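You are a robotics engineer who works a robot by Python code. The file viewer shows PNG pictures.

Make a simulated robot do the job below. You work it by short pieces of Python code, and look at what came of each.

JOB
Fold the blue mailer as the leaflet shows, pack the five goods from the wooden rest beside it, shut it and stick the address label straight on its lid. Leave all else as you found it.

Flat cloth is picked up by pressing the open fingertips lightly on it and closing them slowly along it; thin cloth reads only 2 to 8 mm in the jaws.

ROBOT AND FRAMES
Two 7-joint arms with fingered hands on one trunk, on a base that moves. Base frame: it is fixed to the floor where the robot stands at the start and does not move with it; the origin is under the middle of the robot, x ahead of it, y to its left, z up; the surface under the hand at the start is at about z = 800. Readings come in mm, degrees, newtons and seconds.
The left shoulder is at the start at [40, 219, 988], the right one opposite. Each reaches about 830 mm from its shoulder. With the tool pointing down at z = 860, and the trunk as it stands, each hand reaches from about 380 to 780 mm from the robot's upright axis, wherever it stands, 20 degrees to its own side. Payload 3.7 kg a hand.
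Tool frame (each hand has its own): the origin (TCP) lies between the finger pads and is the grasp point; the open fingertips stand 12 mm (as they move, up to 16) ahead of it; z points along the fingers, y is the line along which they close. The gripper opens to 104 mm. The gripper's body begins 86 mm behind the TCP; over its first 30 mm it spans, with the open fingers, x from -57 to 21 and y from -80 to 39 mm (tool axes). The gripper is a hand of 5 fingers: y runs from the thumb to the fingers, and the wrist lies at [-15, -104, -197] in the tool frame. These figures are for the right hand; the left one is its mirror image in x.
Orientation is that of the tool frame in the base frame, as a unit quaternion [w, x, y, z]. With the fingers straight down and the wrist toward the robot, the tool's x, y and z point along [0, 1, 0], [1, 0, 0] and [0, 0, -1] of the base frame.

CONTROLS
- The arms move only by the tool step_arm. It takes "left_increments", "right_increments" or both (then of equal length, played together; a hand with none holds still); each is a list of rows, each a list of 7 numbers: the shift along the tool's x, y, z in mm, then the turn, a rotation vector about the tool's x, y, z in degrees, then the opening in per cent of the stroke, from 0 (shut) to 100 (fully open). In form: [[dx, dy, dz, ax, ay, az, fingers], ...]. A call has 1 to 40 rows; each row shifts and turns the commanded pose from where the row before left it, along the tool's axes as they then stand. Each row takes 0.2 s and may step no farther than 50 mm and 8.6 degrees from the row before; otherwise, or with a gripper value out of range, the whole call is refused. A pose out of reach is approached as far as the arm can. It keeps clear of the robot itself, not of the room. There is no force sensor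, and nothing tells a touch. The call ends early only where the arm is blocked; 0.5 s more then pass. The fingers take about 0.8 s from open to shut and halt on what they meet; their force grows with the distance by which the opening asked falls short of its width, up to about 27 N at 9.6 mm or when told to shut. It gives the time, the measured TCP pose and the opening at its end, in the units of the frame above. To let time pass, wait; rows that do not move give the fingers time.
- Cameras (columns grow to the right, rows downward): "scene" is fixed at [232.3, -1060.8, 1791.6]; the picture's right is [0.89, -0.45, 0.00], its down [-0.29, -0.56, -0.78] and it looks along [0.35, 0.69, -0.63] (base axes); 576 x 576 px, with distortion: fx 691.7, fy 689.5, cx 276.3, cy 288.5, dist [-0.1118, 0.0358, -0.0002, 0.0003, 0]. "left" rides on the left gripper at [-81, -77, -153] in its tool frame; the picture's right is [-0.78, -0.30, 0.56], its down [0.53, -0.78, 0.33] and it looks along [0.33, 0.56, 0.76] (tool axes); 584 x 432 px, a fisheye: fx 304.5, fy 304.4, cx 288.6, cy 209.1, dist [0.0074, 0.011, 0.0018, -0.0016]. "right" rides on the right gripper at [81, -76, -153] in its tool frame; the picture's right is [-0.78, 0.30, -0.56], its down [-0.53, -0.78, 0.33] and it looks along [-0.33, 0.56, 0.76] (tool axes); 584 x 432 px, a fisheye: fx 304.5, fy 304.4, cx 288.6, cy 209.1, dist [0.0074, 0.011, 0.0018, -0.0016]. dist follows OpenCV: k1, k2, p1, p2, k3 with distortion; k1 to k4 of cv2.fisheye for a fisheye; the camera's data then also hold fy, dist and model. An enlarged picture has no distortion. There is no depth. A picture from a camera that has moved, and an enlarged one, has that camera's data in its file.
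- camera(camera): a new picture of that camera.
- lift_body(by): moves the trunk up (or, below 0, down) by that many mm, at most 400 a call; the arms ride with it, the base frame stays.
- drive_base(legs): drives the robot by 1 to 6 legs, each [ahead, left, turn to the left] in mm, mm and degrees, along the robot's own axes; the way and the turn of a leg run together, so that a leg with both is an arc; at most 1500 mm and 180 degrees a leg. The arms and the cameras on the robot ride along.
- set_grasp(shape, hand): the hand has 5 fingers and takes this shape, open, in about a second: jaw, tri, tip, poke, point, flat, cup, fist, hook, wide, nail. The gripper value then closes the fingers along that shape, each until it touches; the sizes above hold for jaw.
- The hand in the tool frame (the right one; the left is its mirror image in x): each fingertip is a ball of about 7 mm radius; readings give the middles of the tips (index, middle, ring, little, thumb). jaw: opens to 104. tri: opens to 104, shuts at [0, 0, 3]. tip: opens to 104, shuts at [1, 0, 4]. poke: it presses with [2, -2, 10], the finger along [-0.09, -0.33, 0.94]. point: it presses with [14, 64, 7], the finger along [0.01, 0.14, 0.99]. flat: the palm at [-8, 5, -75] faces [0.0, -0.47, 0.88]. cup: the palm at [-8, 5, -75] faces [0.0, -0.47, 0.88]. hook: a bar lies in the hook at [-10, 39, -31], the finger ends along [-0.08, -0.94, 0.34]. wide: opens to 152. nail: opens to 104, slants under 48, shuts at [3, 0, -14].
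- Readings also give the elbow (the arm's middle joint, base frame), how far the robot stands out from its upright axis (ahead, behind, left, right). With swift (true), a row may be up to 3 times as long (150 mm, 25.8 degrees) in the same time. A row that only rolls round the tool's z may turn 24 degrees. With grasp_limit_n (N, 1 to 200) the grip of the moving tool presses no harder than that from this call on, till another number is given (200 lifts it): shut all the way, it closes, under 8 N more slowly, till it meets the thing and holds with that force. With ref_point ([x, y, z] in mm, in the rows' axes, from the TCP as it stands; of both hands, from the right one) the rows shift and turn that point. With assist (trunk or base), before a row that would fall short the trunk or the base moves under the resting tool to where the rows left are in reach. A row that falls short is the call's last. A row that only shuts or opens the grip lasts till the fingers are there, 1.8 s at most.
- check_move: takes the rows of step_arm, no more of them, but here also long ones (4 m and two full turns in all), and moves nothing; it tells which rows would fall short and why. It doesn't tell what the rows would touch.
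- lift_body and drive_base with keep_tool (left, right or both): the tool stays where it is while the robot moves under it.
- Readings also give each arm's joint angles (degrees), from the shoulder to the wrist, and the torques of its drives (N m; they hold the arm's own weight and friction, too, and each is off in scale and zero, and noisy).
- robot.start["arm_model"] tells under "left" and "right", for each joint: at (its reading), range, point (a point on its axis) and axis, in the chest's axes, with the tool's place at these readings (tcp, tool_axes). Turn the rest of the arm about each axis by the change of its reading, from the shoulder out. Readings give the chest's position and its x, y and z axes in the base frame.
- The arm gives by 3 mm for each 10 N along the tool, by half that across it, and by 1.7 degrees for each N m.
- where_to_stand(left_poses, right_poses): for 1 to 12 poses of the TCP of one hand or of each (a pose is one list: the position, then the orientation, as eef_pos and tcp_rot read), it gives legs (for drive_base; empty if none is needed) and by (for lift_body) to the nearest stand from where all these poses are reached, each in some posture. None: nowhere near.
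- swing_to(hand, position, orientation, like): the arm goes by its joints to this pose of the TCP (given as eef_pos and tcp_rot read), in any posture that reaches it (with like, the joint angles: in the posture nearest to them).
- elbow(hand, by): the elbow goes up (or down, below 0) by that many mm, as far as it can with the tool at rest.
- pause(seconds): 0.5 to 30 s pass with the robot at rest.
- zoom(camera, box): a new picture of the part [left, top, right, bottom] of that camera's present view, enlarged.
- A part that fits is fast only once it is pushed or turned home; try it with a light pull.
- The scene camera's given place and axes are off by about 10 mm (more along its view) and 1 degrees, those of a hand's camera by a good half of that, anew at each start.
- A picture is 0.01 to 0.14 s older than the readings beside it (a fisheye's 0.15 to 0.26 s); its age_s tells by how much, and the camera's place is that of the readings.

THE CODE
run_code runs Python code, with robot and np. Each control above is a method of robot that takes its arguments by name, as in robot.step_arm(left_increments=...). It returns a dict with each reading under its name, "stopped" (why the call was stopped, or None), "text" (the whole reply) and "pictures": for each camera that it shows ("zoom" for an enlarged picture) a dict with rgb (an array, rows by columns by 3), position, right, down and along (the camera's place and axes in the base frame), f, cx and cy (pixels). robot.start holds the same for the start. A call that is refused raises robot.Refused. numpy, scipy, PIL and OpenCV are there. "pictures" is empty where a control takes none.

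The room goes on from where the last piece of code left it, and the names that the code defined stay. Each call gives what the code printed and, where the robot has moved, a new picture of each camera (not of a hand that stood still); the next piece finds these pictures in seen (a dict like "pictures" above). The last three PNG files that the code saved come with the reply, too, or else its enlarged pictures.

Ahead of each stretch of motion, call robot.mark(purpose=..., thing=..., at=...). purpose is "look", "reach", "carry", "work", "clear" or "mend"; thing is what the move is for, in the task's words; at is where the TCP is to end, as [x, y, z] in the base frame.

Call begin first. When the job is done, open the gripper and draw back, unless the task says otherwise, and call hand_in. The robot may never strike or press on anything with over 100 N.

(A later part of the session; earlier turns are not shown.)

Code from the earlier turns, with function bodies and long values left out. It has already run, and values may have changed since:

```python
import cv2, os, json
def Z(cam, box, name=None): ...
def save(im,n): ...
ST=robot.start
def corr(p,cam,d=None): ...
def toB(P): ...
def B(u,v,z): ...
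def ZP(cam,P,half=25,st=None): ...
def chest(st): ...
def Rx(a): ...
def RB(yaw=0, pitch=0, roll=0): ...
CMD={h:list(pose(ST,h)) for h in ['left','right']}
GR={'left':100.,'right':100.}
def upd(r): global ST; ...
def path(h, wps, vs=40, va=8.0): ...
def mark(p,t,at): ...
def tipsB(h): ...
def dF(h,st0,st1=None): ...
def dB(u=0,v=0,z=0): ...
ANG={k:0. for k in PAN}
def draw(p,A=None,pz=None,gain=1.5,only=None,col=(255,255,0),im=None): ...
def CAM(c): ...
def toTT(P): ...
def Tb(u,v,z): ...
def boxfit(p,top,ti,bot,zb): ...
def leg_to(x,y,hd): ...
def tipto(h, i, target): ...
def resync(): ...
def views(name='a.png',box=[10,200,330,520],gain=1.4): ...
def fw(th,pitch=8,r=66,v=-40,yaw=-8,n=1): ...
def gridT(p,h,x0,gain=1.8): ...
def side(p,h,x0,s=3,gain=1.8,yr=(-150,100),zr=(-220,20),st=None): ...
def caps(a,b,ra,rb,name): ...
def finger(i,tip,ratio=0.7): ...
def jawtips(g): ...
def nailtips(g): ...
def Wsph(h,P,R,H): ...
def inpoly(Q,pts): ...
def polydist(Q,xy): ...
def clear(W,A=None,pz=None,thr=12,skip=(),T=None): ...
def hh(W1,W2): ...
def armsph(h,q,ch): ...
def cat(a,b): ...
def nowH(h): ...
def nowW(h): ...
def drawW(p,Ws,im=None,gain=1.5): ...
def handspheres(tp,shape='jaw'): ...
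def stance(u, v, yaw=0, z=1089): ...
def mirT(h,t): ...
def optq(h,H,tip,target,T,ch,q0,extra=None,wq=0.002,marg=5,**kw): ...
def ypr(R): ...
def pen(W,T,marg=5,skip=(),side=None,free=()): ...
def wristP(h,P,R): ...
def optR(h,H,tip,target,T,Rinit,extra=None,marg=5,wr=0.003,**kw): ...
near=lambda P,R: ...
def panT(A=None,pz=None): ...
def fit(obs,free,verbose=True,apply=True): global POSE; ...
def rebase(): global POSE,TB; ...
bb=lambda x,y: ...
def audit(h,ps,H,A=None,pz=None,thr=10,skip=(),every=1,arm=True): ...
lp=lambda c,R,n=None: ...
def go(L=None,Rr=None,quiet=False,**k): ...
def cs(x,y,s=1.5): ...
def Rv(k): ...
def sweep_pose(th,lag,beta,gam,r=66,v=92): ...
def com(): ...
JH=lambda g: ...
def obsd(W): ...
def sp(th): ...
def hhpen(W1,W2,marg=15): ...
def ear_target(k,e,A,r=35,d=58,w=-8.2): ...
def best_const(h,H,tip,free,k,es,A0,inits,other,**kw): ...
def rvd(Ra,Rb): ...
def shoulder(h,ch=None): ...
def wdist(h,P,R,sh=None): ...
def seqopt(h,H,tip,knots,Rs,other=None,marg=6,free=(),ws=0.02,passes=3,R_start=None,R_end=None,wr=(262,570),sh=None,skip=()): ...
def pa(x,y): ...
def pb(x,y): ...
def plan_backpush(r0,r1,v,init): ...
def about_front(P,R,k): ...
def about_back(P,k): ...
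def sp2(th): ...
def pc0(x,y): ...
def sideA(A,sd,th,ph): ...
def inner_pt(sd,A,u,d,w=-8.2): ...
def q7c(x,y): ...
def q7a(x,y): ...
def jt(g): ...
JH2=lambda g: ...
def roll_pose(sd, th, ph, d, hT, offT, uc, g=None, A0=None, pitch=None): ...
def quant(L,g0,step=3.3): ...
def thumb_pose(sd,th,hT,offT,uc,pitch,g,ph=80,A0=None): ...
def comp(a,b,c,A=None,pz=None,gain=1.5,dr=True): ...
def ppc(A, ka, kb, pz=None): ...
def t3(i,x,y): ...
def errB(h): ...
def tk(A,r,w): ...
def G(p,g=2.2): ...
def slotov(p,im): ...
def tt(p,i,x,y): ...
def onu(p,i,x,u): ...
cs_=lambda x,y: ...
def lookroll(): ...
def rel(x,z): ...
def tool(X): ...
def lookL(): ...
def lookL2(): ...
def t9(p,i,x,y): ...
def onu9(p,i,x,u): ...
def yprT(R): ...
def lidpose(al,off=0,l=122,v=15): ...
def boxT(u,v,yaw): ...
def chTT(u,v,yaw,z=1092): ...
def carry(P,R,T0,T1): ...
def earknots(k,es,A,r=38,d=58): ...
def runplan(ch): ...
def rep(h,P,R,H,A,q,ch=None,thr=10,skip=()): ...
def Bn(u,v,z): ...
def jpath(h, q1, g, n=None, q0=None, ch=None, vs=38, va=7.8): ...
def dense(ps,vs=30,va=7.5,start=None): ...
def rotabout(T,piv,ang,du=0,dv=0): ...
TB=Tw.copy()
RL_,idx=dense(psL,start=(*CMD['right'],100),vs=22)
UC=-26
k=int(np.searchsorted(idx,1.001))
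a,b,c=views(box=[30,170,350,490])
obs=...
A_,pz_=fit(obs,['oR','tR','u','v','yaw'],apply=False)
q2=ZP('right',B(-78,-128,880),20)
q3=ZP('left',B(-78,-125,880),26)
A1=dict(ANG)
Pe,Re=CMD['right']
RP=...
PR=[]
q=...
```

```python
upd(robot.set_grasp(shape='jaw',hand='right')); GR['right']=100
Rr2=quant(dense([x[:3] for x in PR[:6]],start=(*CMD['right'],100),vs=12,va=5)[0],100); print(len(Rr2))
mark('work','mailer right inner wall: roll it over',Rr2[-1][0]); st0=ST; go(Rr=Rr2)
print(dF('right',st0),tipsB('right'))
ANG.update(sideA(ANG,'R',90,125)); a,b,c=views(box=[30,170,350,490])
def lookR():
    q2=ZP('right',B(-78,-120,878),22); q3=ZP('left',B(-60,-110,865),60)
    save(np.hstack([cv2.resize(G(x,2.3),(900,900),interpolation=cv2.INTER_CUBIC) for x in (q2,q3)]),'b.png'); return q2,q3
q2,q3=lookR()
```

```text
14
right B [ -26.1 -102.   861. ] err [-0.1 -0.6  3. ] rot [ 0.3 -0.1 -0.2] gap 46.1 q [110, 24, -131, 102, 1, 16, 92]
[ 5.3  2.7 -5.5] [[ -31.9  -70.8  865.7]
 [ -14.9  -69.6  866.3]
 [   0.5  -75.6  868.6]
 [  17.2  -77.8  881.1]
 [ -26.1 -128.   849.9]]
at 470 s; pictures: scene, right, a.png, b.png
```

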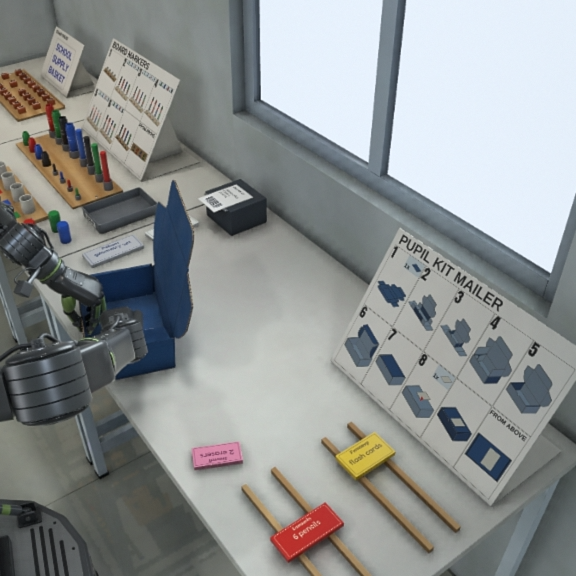

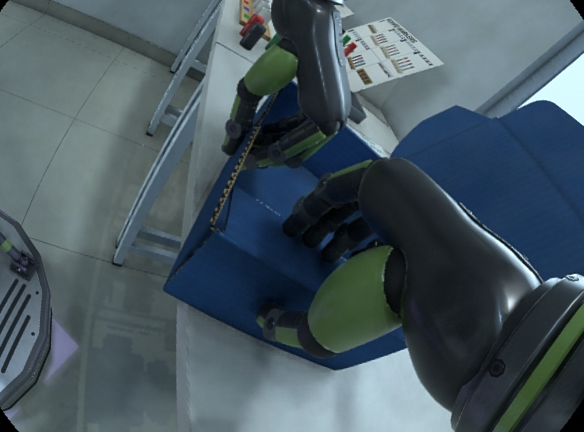

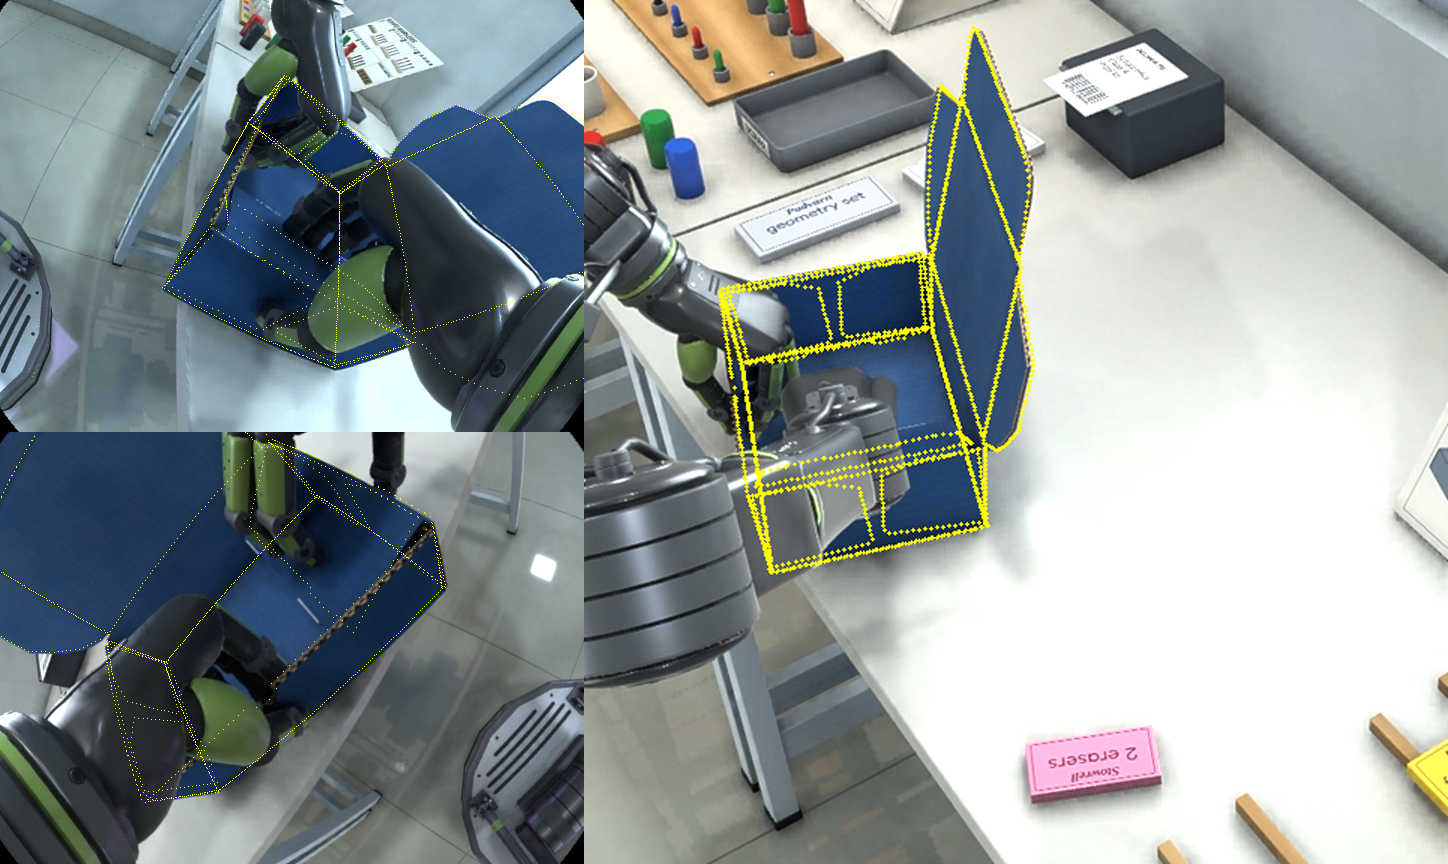

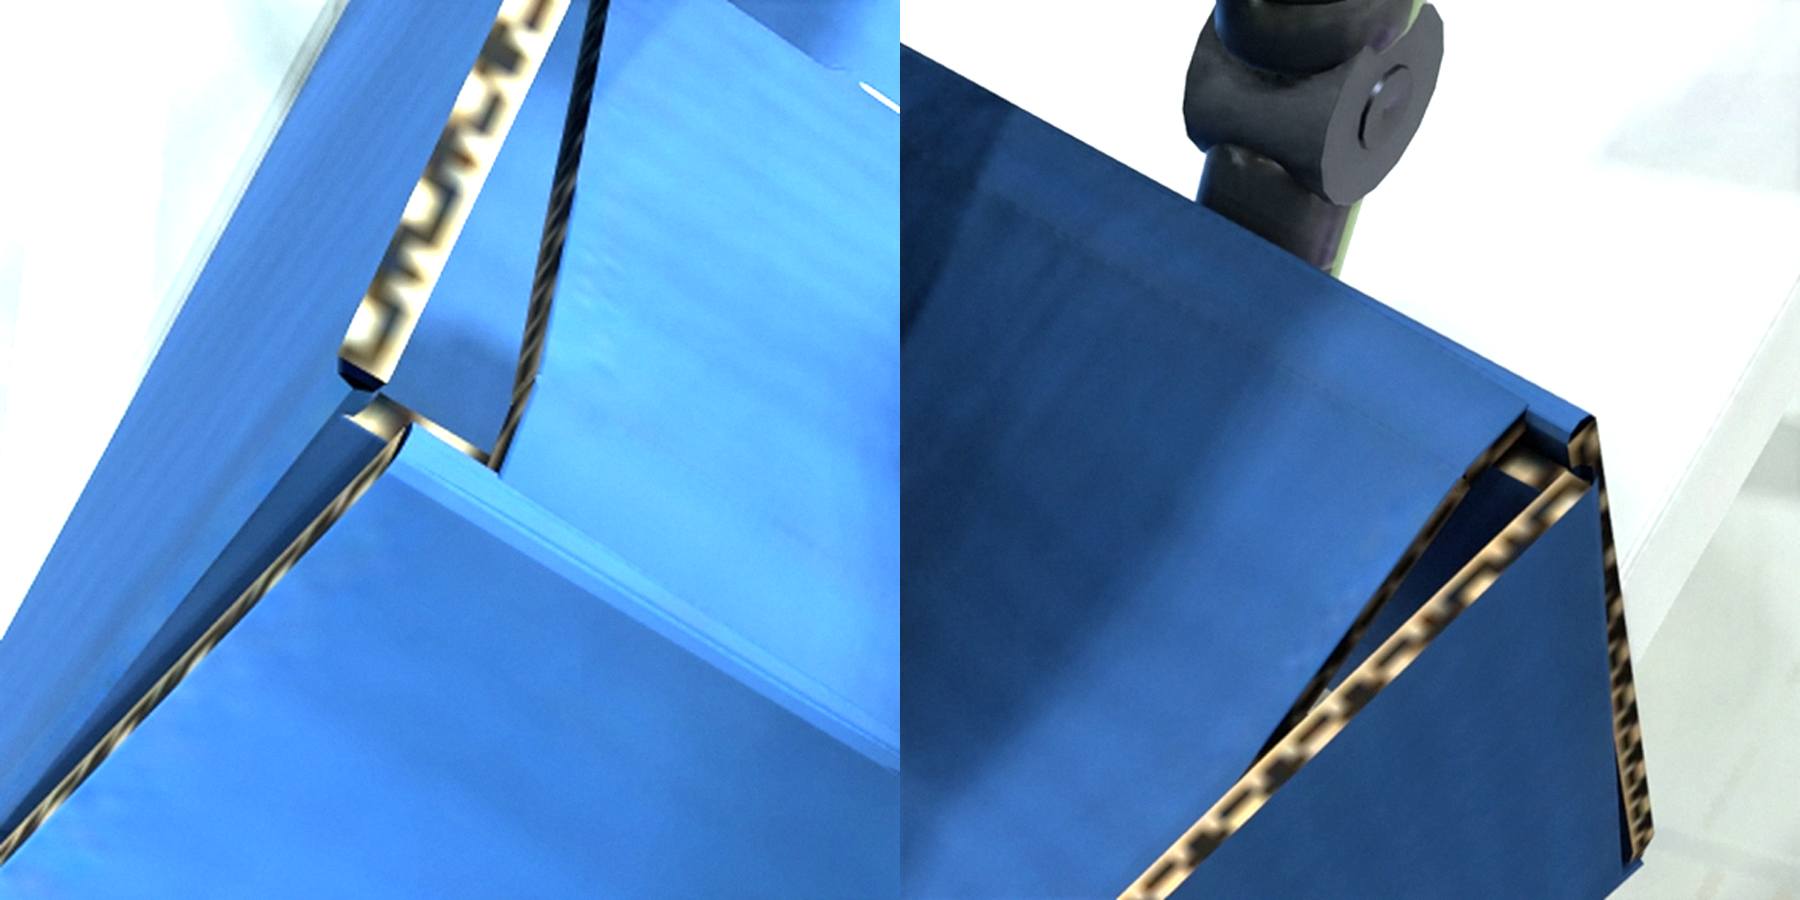

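```python
obs=[(q2,t9(q2,0,497,466),'sR',(-77,-202.5,0)),(q2,t9(q2,0,531,377),'sR',(-77,-208.5,0)),(q3,t9(q3,1,1523,420),'sR',(-77,-202.5,0)),(q3,t9(q3,1,1468,481),'sR',(-77,-208.5,0)),(q2,t9(q2,0,862,85),'iR',(-54,-287.2,-1)),(b,[298,598-432],'iR',(-30,-287.2,-1)),(b,[318,622-432],'iR',(-54,-287.2,-1))]
A_,pz_=fit(obs,['oR','sR','iR'],apply=False)
U=TB[:3,0]; print([onu9(q2,0,x,-77) for x in [(497,466),(531,377),(595,0)]],[onu9(q3,1,x,-77) for x in [(1523,420),(1468,481),(1262,758)]])
```

```text
{'oR': 92.1, 'sR': 112.1, 'iR': 2.2} res [1.4 1.1 2.7 1.7 1.5 0.3 0.5]
[[-123.5, 882.2], [-117.9, 881.8], [-76.2, 865.5]] [[-121.5, 875.6], [-116.0, 874.8], [-92.1, 866.2]]
at 470 s; pictures: none, as the robot has not moved
```

```python
Rr3=quant(dense([x[:3] for x in PR[6:]],start=(*CMD['right'],GR['right']),vs=6,va=3)[0],GR['right']); print(len(Rr3))
mark('work','mailer right inner wall: roll it over',Rr3[-1][0]); go(Rr=Rr3)
print(dF('right',st0),tipsB('right'))
def lookR():
    q2=ZP('right',B(-78,-118,878),22); q3=ZP('left',B(-20,-110,835),85)
    save(np.hstack([cv2.resize(G(x,2.6),(900,900),interpolation=cv2.INTER_CUBIC) for x in (q2,q3)]),'b.png'); return q2,q3
q2,q3=lookR()
```

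```text
5
right B [ -24.3 -111.1  843.8] err [ 1.7 -1.6  2.4] rot [-0.  -0.2 -0.2] gap 32.3 q [117, 14, -139, 100, 2, 16, 98]
[ 6.  -1.9 -3. ] [[ -30.3  -86.5  842.2]
 [ -13.5  -87.2  842.1]
 [   2.2  -85.2  846.7]
 [  19.2  -89.9  858.4]
 [ -25.4 -131.   840.4]]
at 473 s; pictures: scene, right, b.png
```

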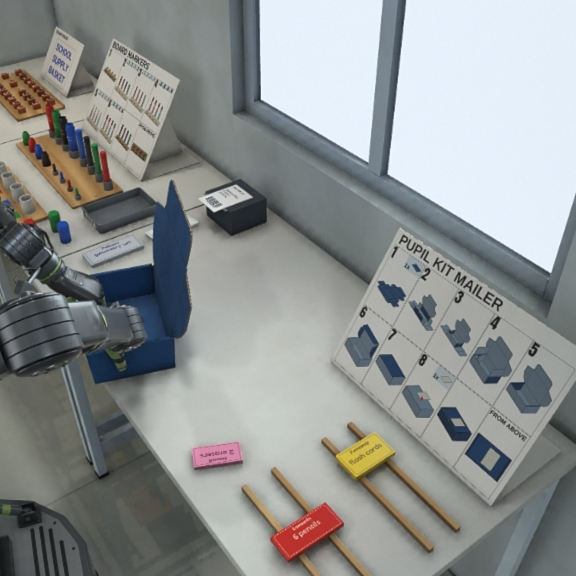

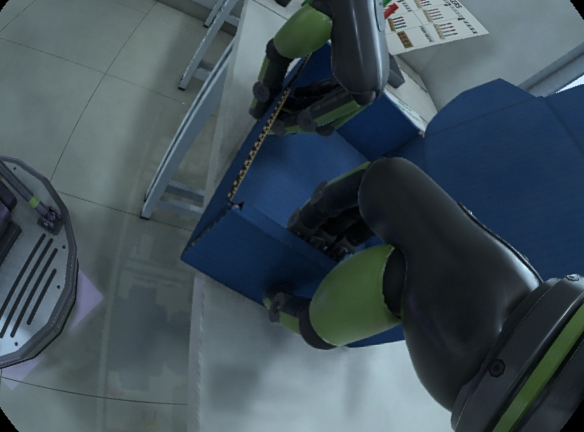

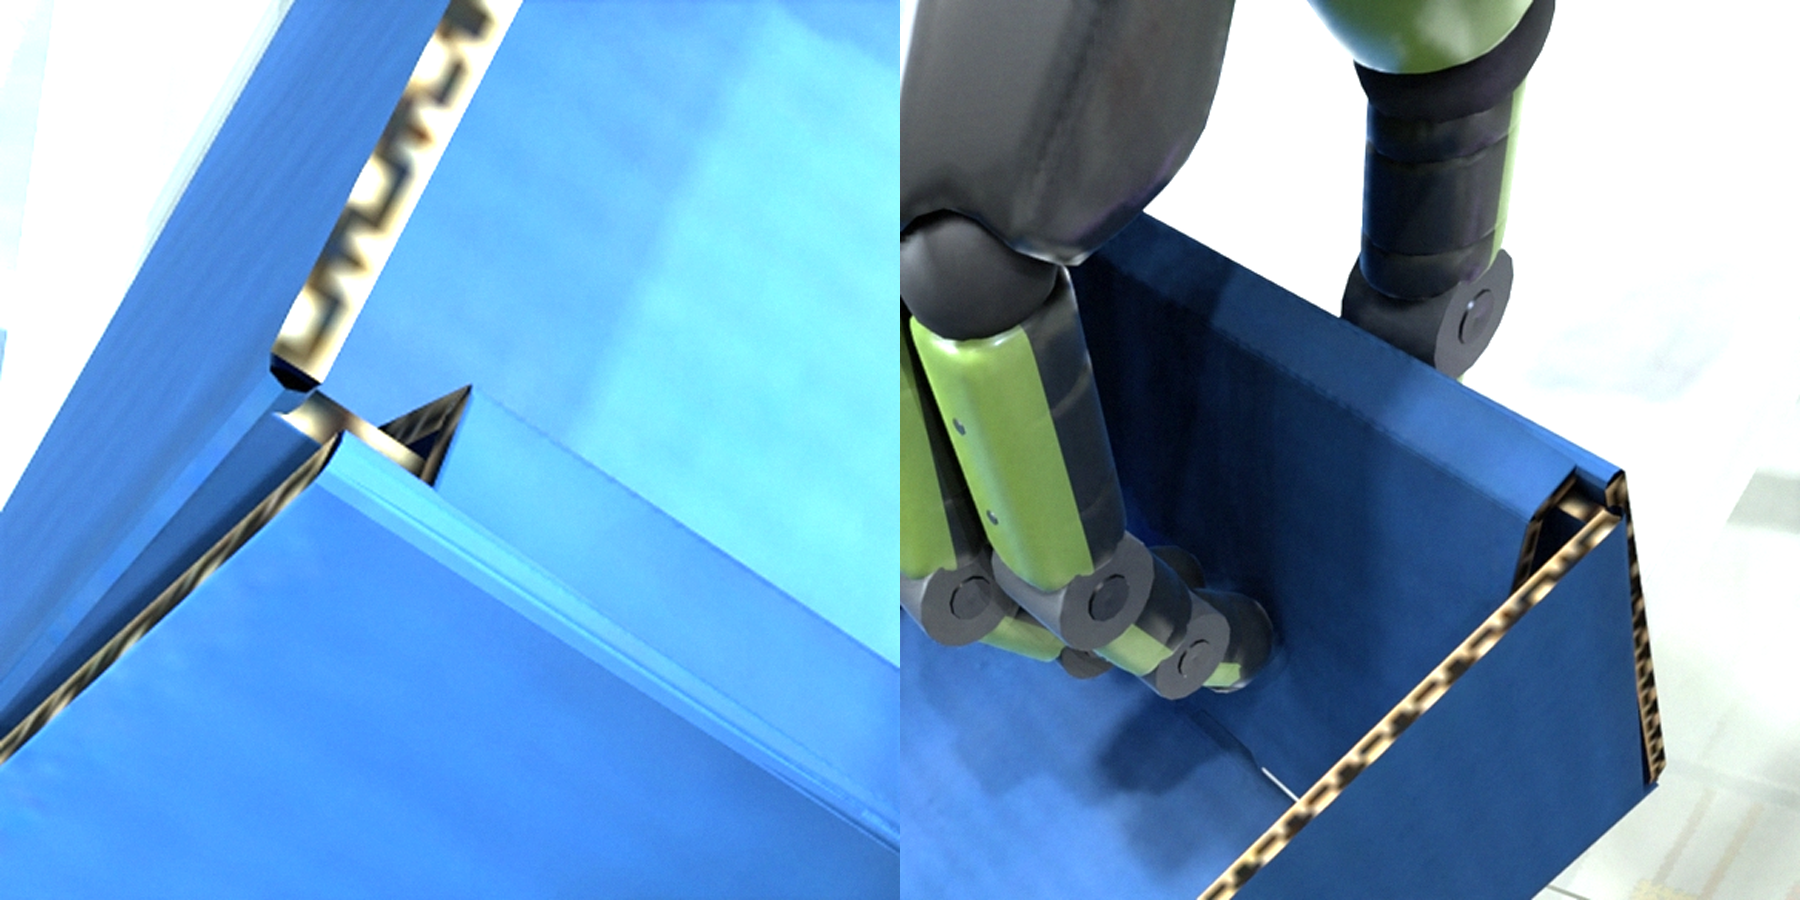

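```python
P1,R1,g1,A=roll_pose('R',90,158,65,22,-1.0,UC,A0=A1,pitch=4); print(toB(P1),g1,clear(Wsph('right',P1,R1,JH2(g1)),A,thr=7))
P2,R2,g2,A=roll_pose('R',90,168,61,22,-1.0,UC,A0=A1,pitch=3); print(toB(P2),g2,clear(Wsph('right',P2,R2,JH2(g2)),A,thr=7))
P3=B(UC,-121.0,825.5); R3=RB(90,2,0); print(clear(Wsph('right',P3,R3,JH2(6)),sideA(A1,'R',90,180),thr=7))
Rr4=quant(path('right',[(P1,R1,g1,3),(P2,R2,g2,3),(P3,R3,3,4),(P3,R3,3,2)]),GR['right']); print([round(x[2]) for x in Rr4])
```

```text
[ -26.  -108.1  830.1] 28.81683413471499 [('eFR', 'thumb2', -1.3), ('oR', 'thumb2', -3.6), ('sR', 'thumb0', 6.4), ('iR', 'indexT', -0.2)]
[ -26.  -113.5  828.5] 18.053256437148484 [('eFR', 'thumb2', -1.1), ('oR', 'thumb2', -3.3), ('iR', 'indexT', -0.2)]
[('eFR', 'thumb2', 0.6), ('eBR', 'ringT', 1.1), ('oR', 'thumb2', -1.7), ('iR', 'indexT', -1.5)]
[26, 26, 26, 26, 22, 18, 14, 11, 7, 3, 3, 3]
at 473 s; pictures: none, as the robot has not moved
```

```python
mark('work','mailer right inner wall: tabs into the slots',P3); go(Rr=Rr4)
print(dF('right',st0),tipsB('right'))
q2,q3=lookR()
```

```text
right B [ -24.5 -118.6  830.2] err [1.5 2.4 4.7] rot [ 0.5 -0.6  0.3] gap 22.0 q [118, 12, -142, 100, 2, 16, 99]
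[ 5.4 -7.6 -6.5] [[ -30.8 -100.9  827.7]
 [ -14.3  -99.6  828.6]
 [   1.8 -101.5  832. ]
 [  18.3 -101.1  843.9]
 [ -25.6 -131.2  828.8]]
at 476 s; pictures: scene, right, b.png
```

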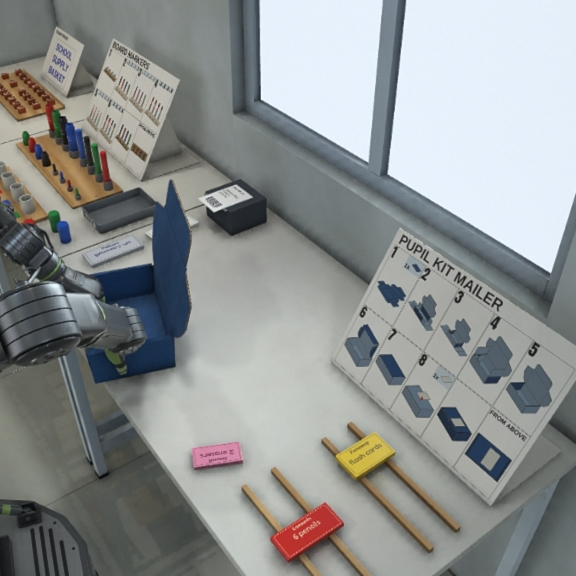

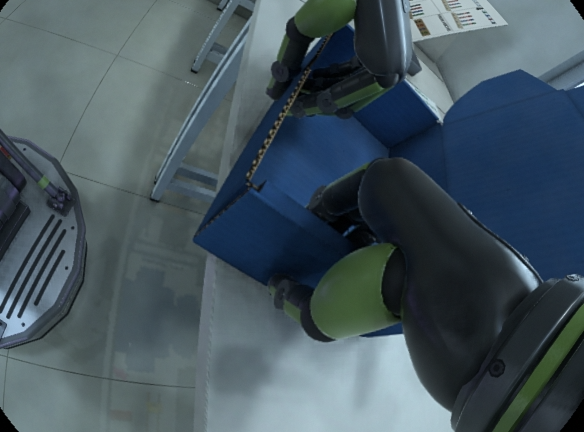

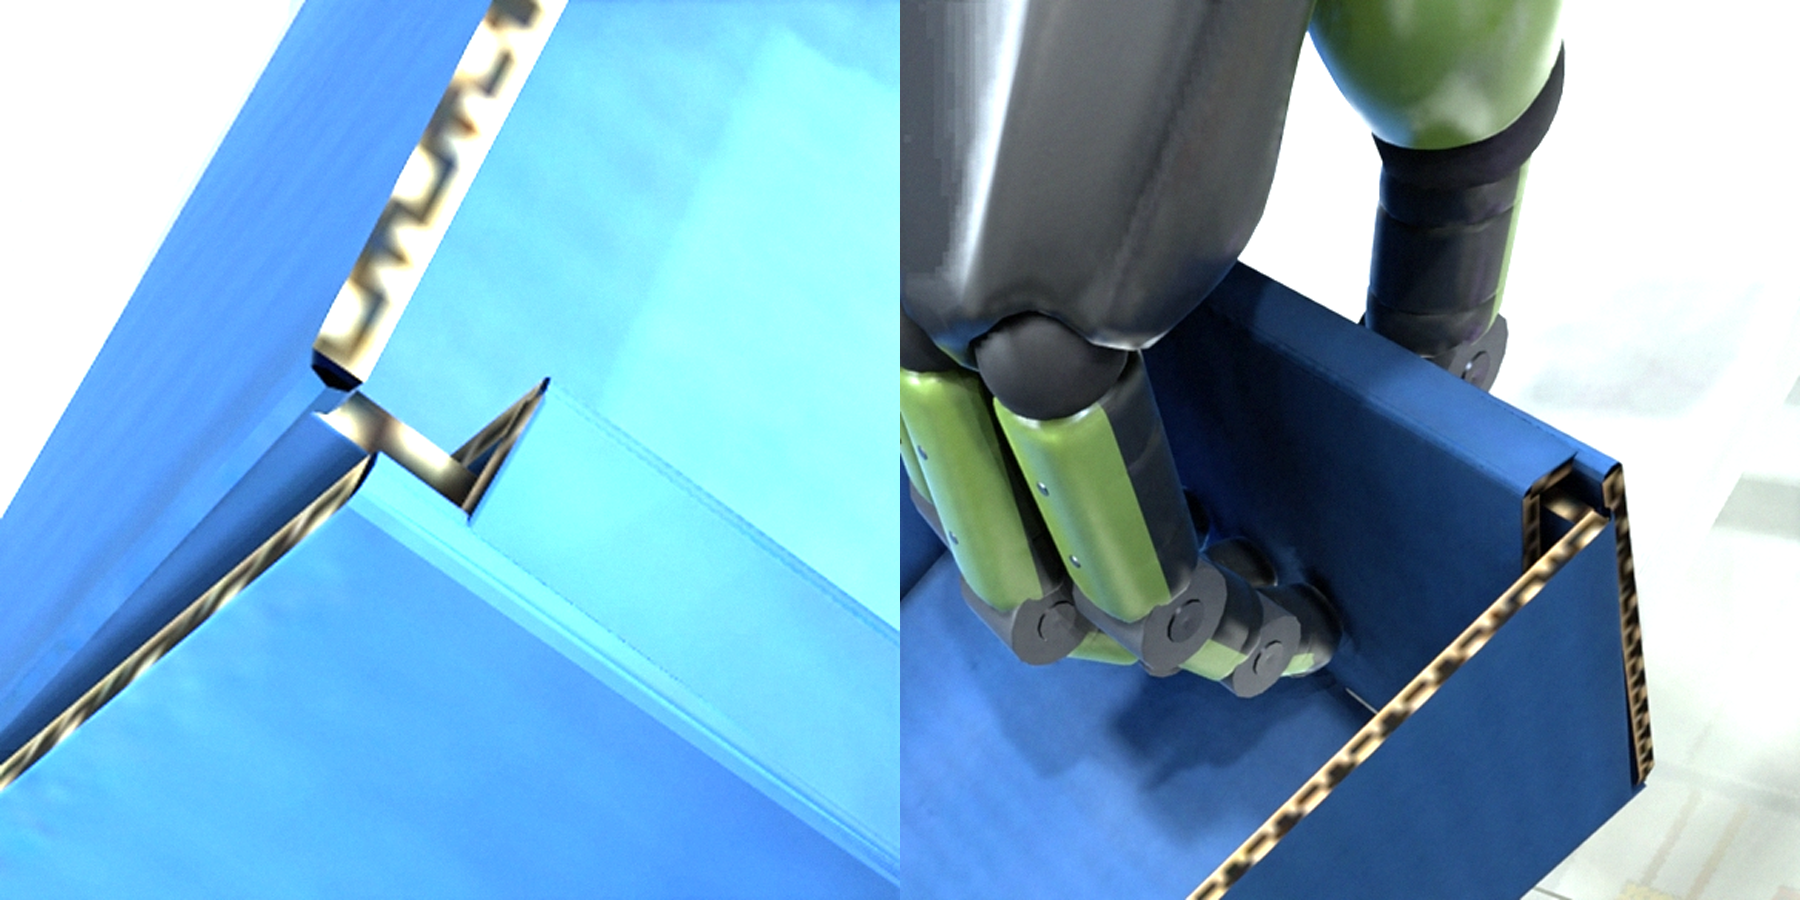

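```python
Cc=B(UC,-119,828.5); R4=RB(90,13,0); P4=Cc-R4@np.array([0,1,3.])
mark('work','mailer right inner wall: tabs into the slots',P4)
go(Rr=path('right',[(P4,R4,0,3),(P4,R4,0,2)]))
print(dF('right',st0),tipsB('right'))
q2,q3=lookR()
```

```text
right B [ -26.3 -120.9  830.2] err [-0.3 -0.3 -1. ] rot [-0.2 -0.3  0.4] gap 11.5 q [109, 23, -134, 102, 0, 16, 90]
[4.6 0.8 4.5] [[ -31.7 -109.8  829.5]
 [ -15.5 -110.2  831.5]
 [   0.4 -107.7  834.3]
 [  16.6 -111.2  845.3]
 [ -27.2 -127.   828. ]]
at 478 s; pictures: scene, right, b.png
```

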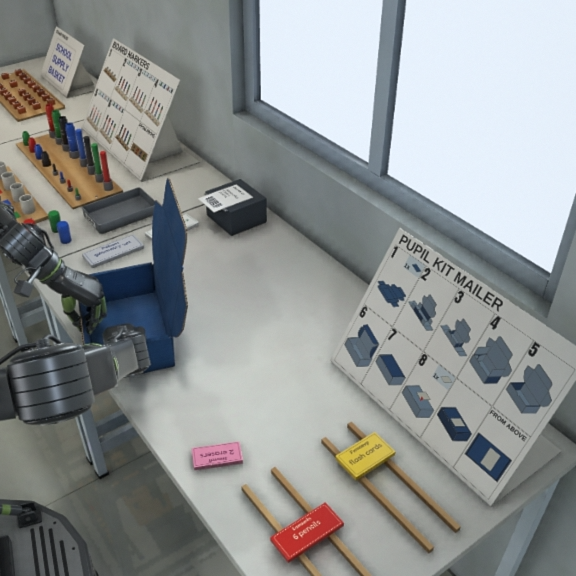

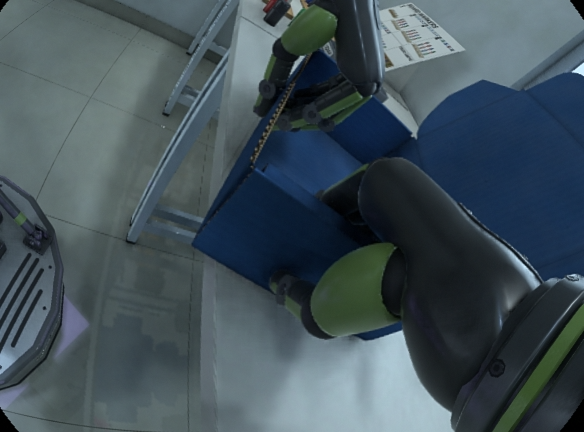

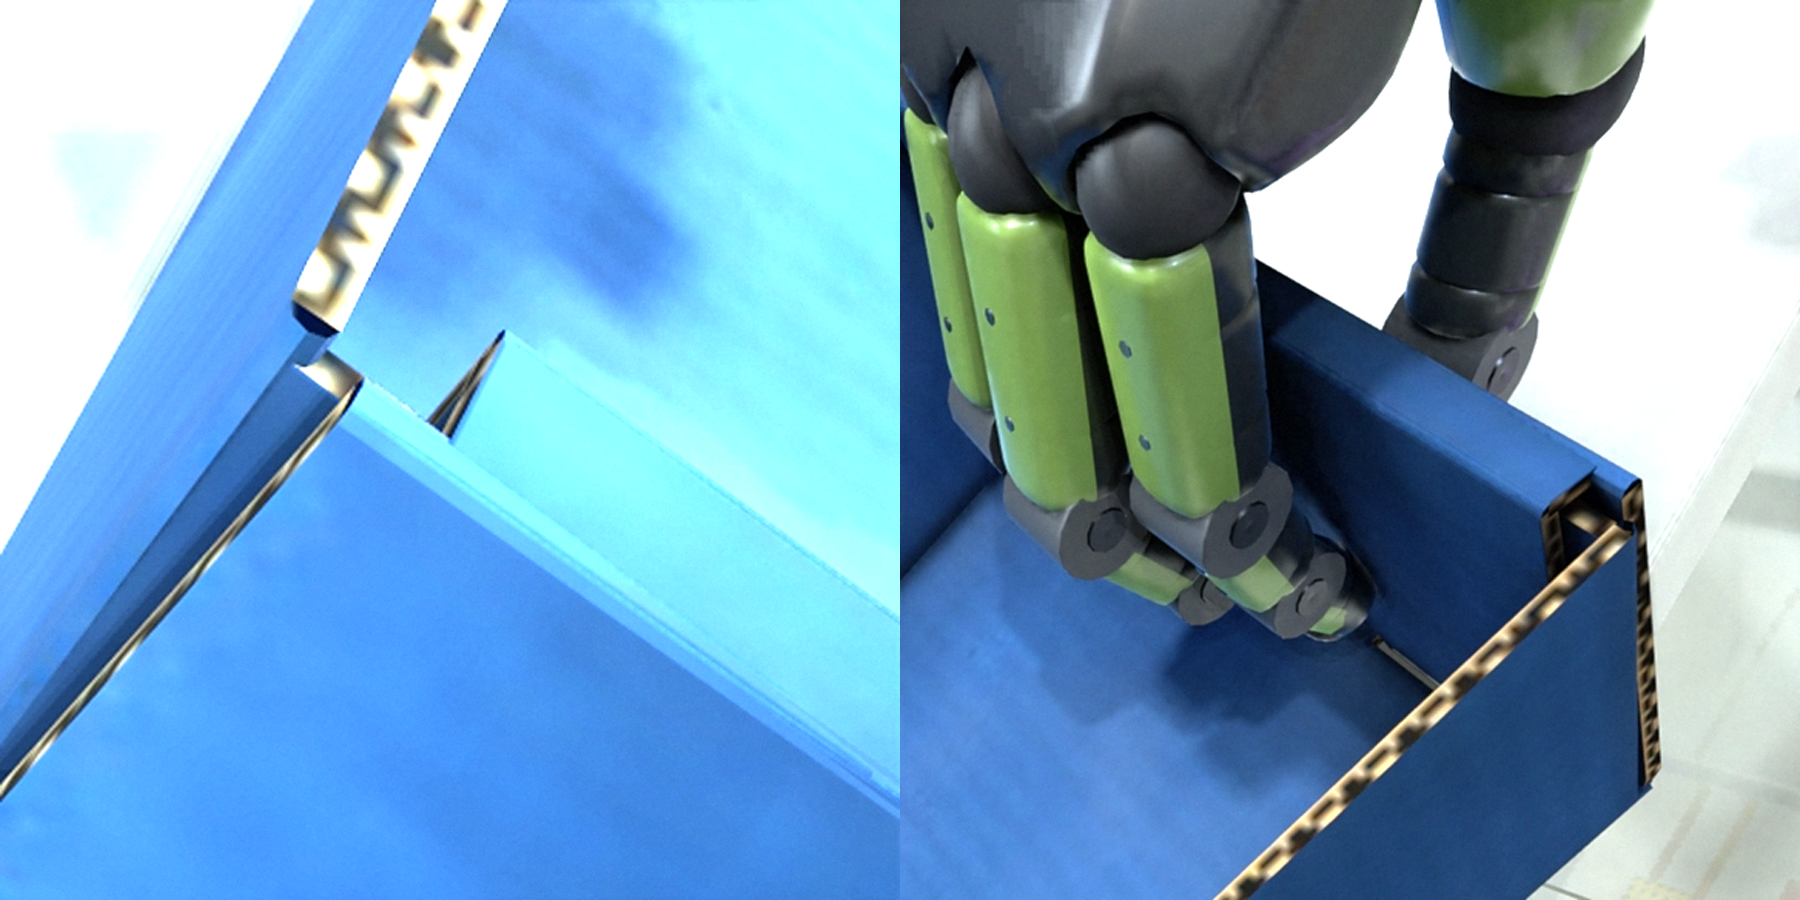

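```python
pcR=np.array([0,2.5,2.5]); RnR=RB(90,5,15); Pa=B(UC,-119,825)-RnR@pcR; Pb=B(UC,-119,801)-RnR@pcR
q=np.array(ST['right_joint angles']); q=rep('right',B(UC,-119,816)-RnR@pcR,RnR,JH2(5),sideA(A1,'R',90,180),q,thr=12,skip=('iR','oR','sR','eFR','eBR'))
mark('work','mailer right roll: press the tabs home with the palm',Pb); st0=ST
go(Rr=path('right',[(Pa,RnR,0,4),(Pb,RnR,0,5),(Pb,RnR,0,1)]),grasp_limit_n=8)
print(dF('right',st0),tipsB('right'))
q2,q3=lookR()
```

```text
[90, 5, 15] 0 [109, 13, -140, 87, 3, 35, 103] 470 [('floor', 'ringT', 2.1), ('table', 'ringT', 4.1)] 78.2
right B [ -23.1 -119.4  816.7] err [ 2.3  2.3 13.5] rot [ 0.6 -1.7  0.5] gap 10.0 q [106, 16, -134, 87, -8, 34, 109]
[ -0.1   0.4 -26.2] [[ -29.2 -109.   815.1]
 [ -13.  -107.5  812.2]
 [   2.6 -107.8  811.6]
 [  20.7 -110.2  819.4]
 [ -25.8 -128.3  814.9]]
at 480 s; pictures: scene, right, b.png
```

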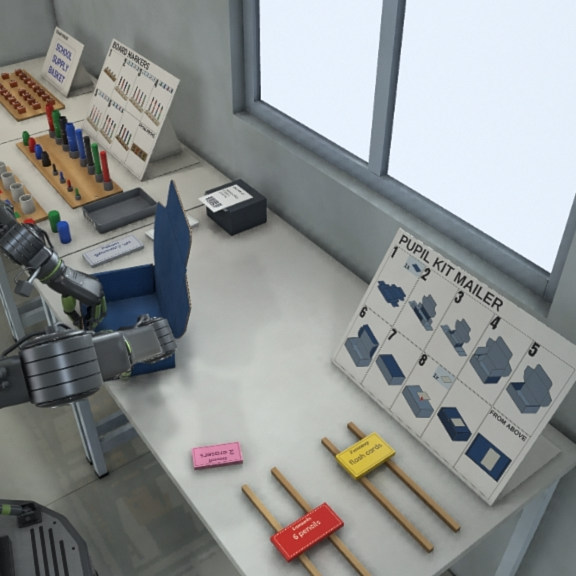

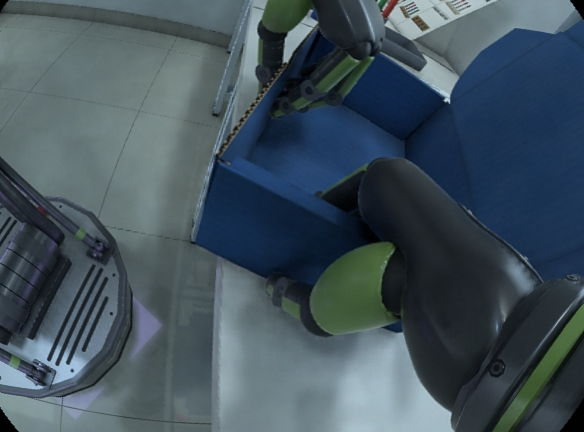

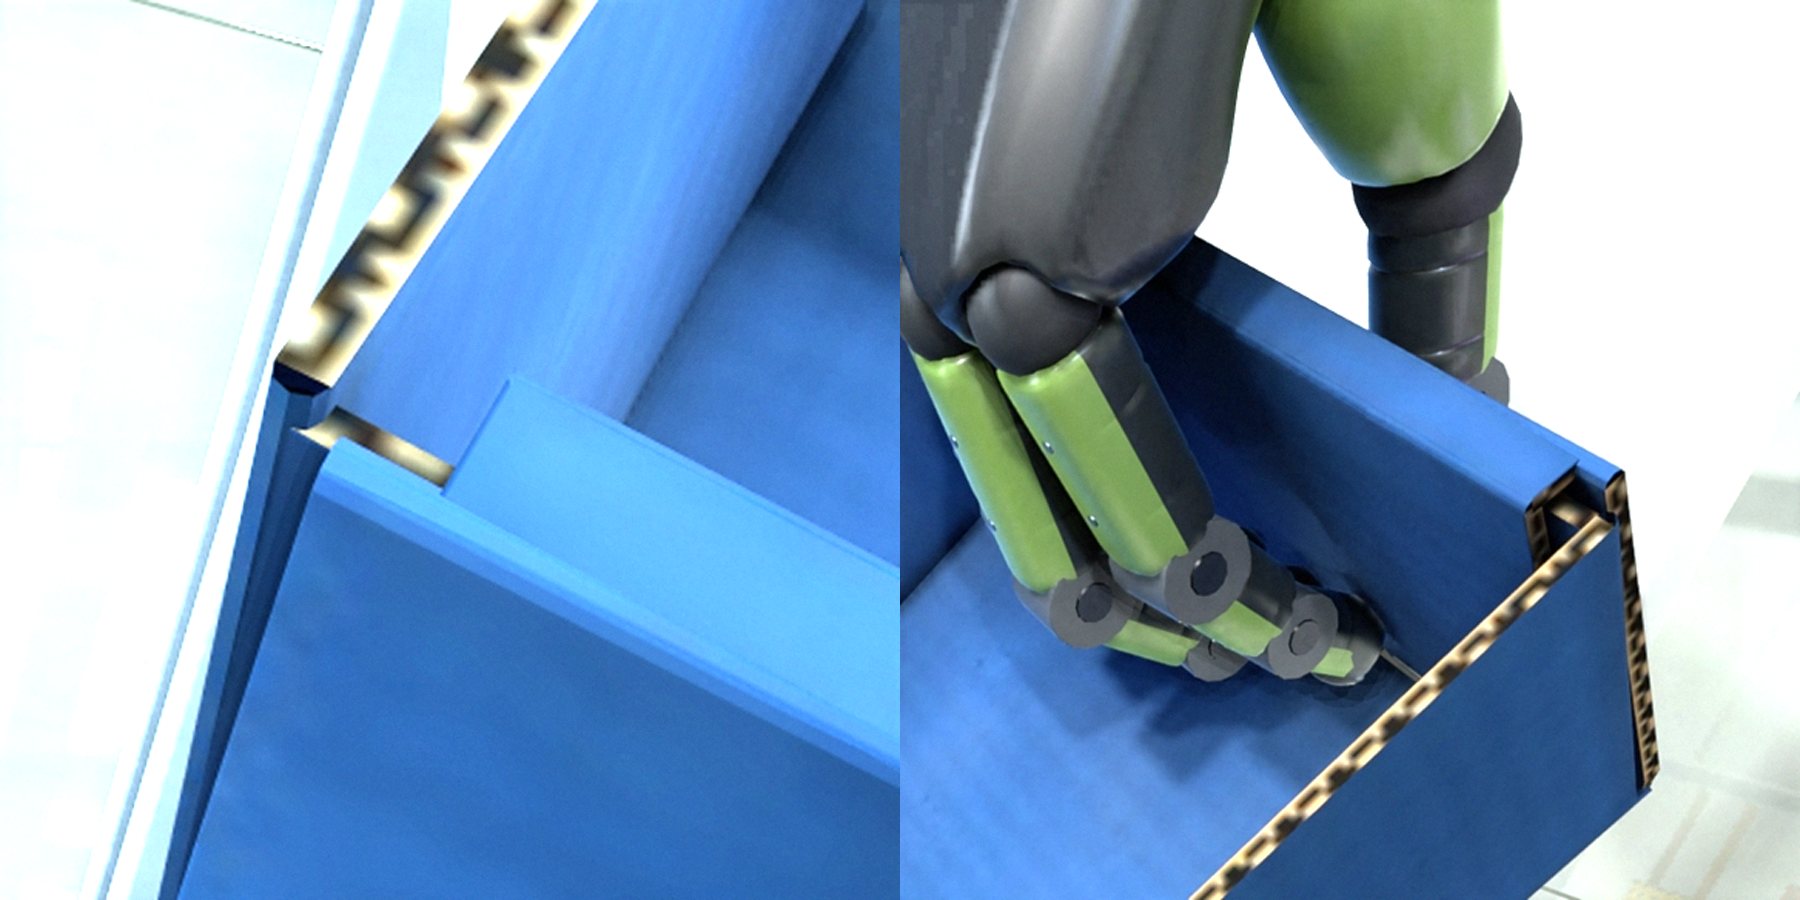

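```python
upd(robot.pause(seconds=10))
Pc=B(UC,-121,834)-RnR@pcR
mark('work','mailer right inner wall: light test of the tabs',Pc)
go(Rr=path('right',[(Pb+dB(0,-1,0),RnR,14,1),(Pb+dB(0,-2,16),RnR,18,2),(Pc,RnR,30,2)]),grasp_limit_n=200)
print(tipsB('right'))
q2,q3=lookR()
```

```text
right B [ -25.6 -124.3  836.2] err [-0.2 -0.6  0. ] rot [ 0.2 -0.1  0.3] gap 29.6 q [109, 17, -134, 89, -7, 36, 111]
[[ -31.6 -101.4  835.6]
 [ -16.2 -101.   831.4]
 [   1.4 -101.1  831.3]
 [  18.8  -99.6  839.1]
 [ -27.1 -147.5  831.1]]
at 492 s; pictures: scene, right, b.png
```

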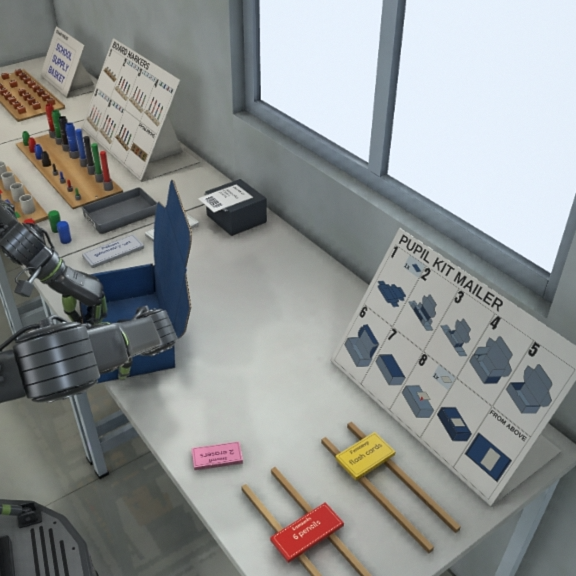

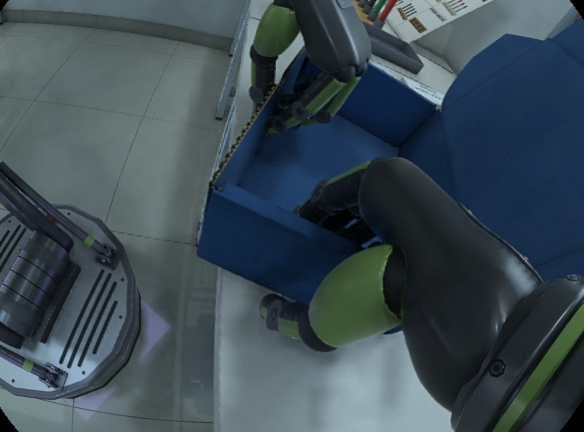

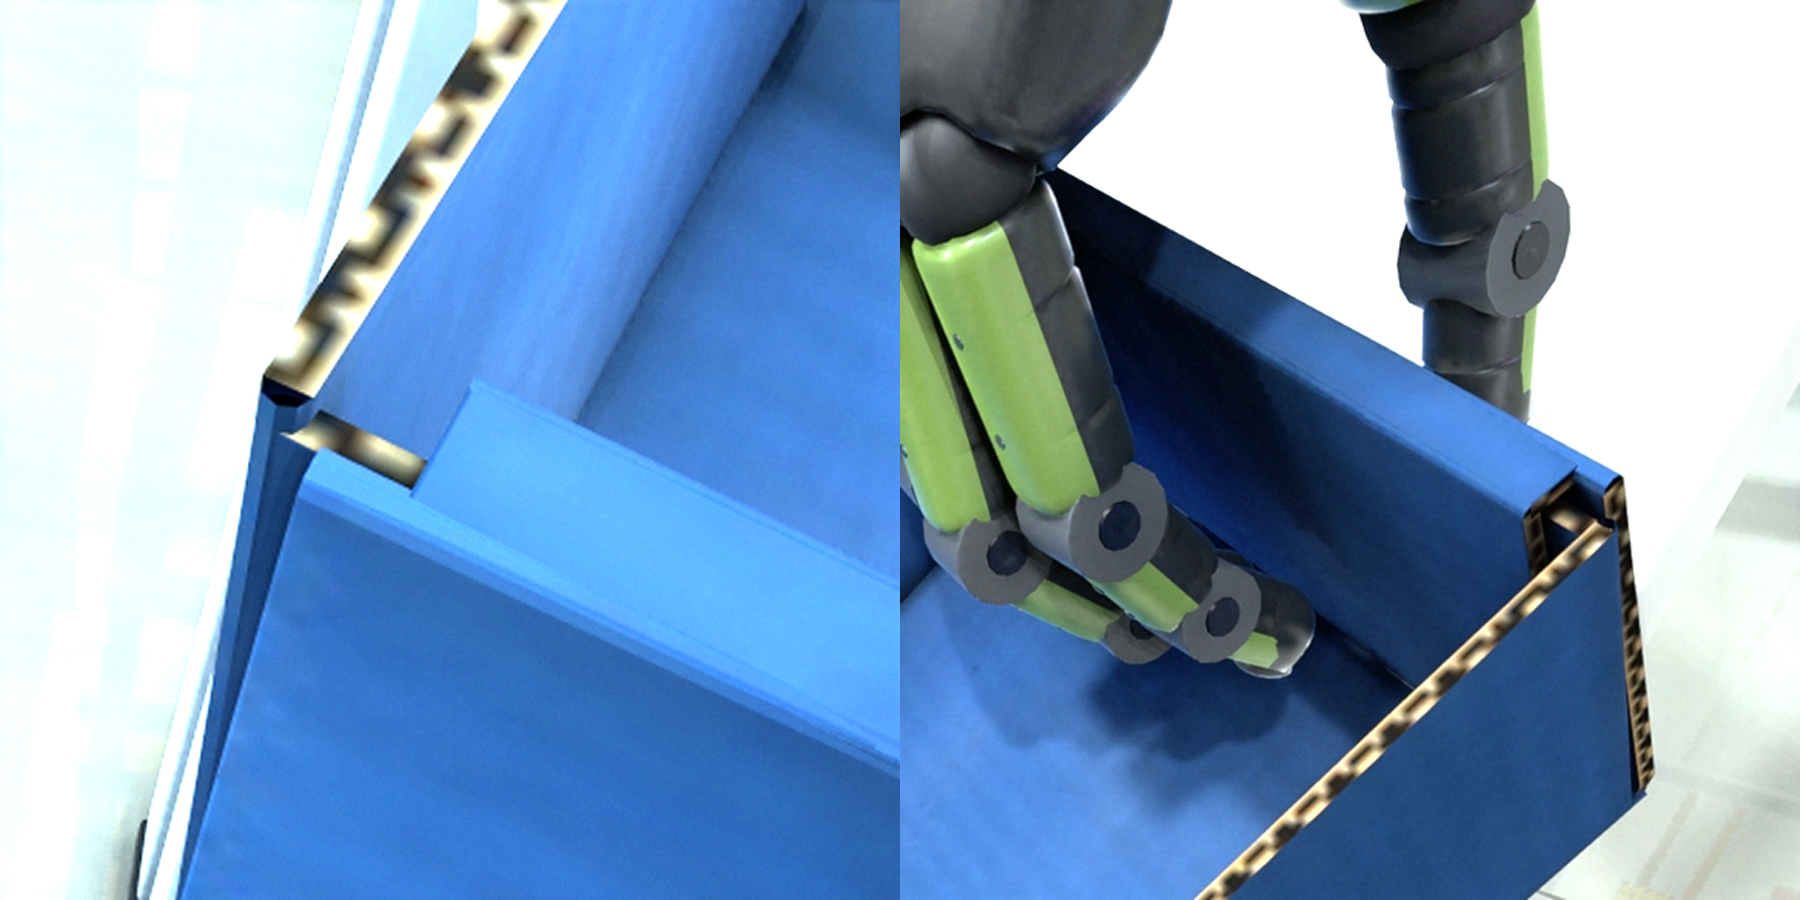

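```python
ANG.update(oR=90,sR=90,iR=90,eFR=90,eBR=90)
l1=corr(Z('scene',[335,225,470,395]),'scene'); l2=corr(Z('scene',[410,280,576,505]),'scene'); l3=corr(Z('scene',[180,410,470,576]),'scene')
save(np.hstack([cv2.resize(G(x,1.0),(int(800*x['rgb'].shape[1]/x['rgb'].shape[0]),800),interpolation=cv2.INTER_CUBIC) for x in (l1,l2)]),'a.png'); save(cv2.resize(G(l3,1.0),None,fx=2.2,fy=2.2,interpolation=cv2.INTER_CUBIC),'b.png')
```

```text
at 492 s; pictures: a.png, b.png
```

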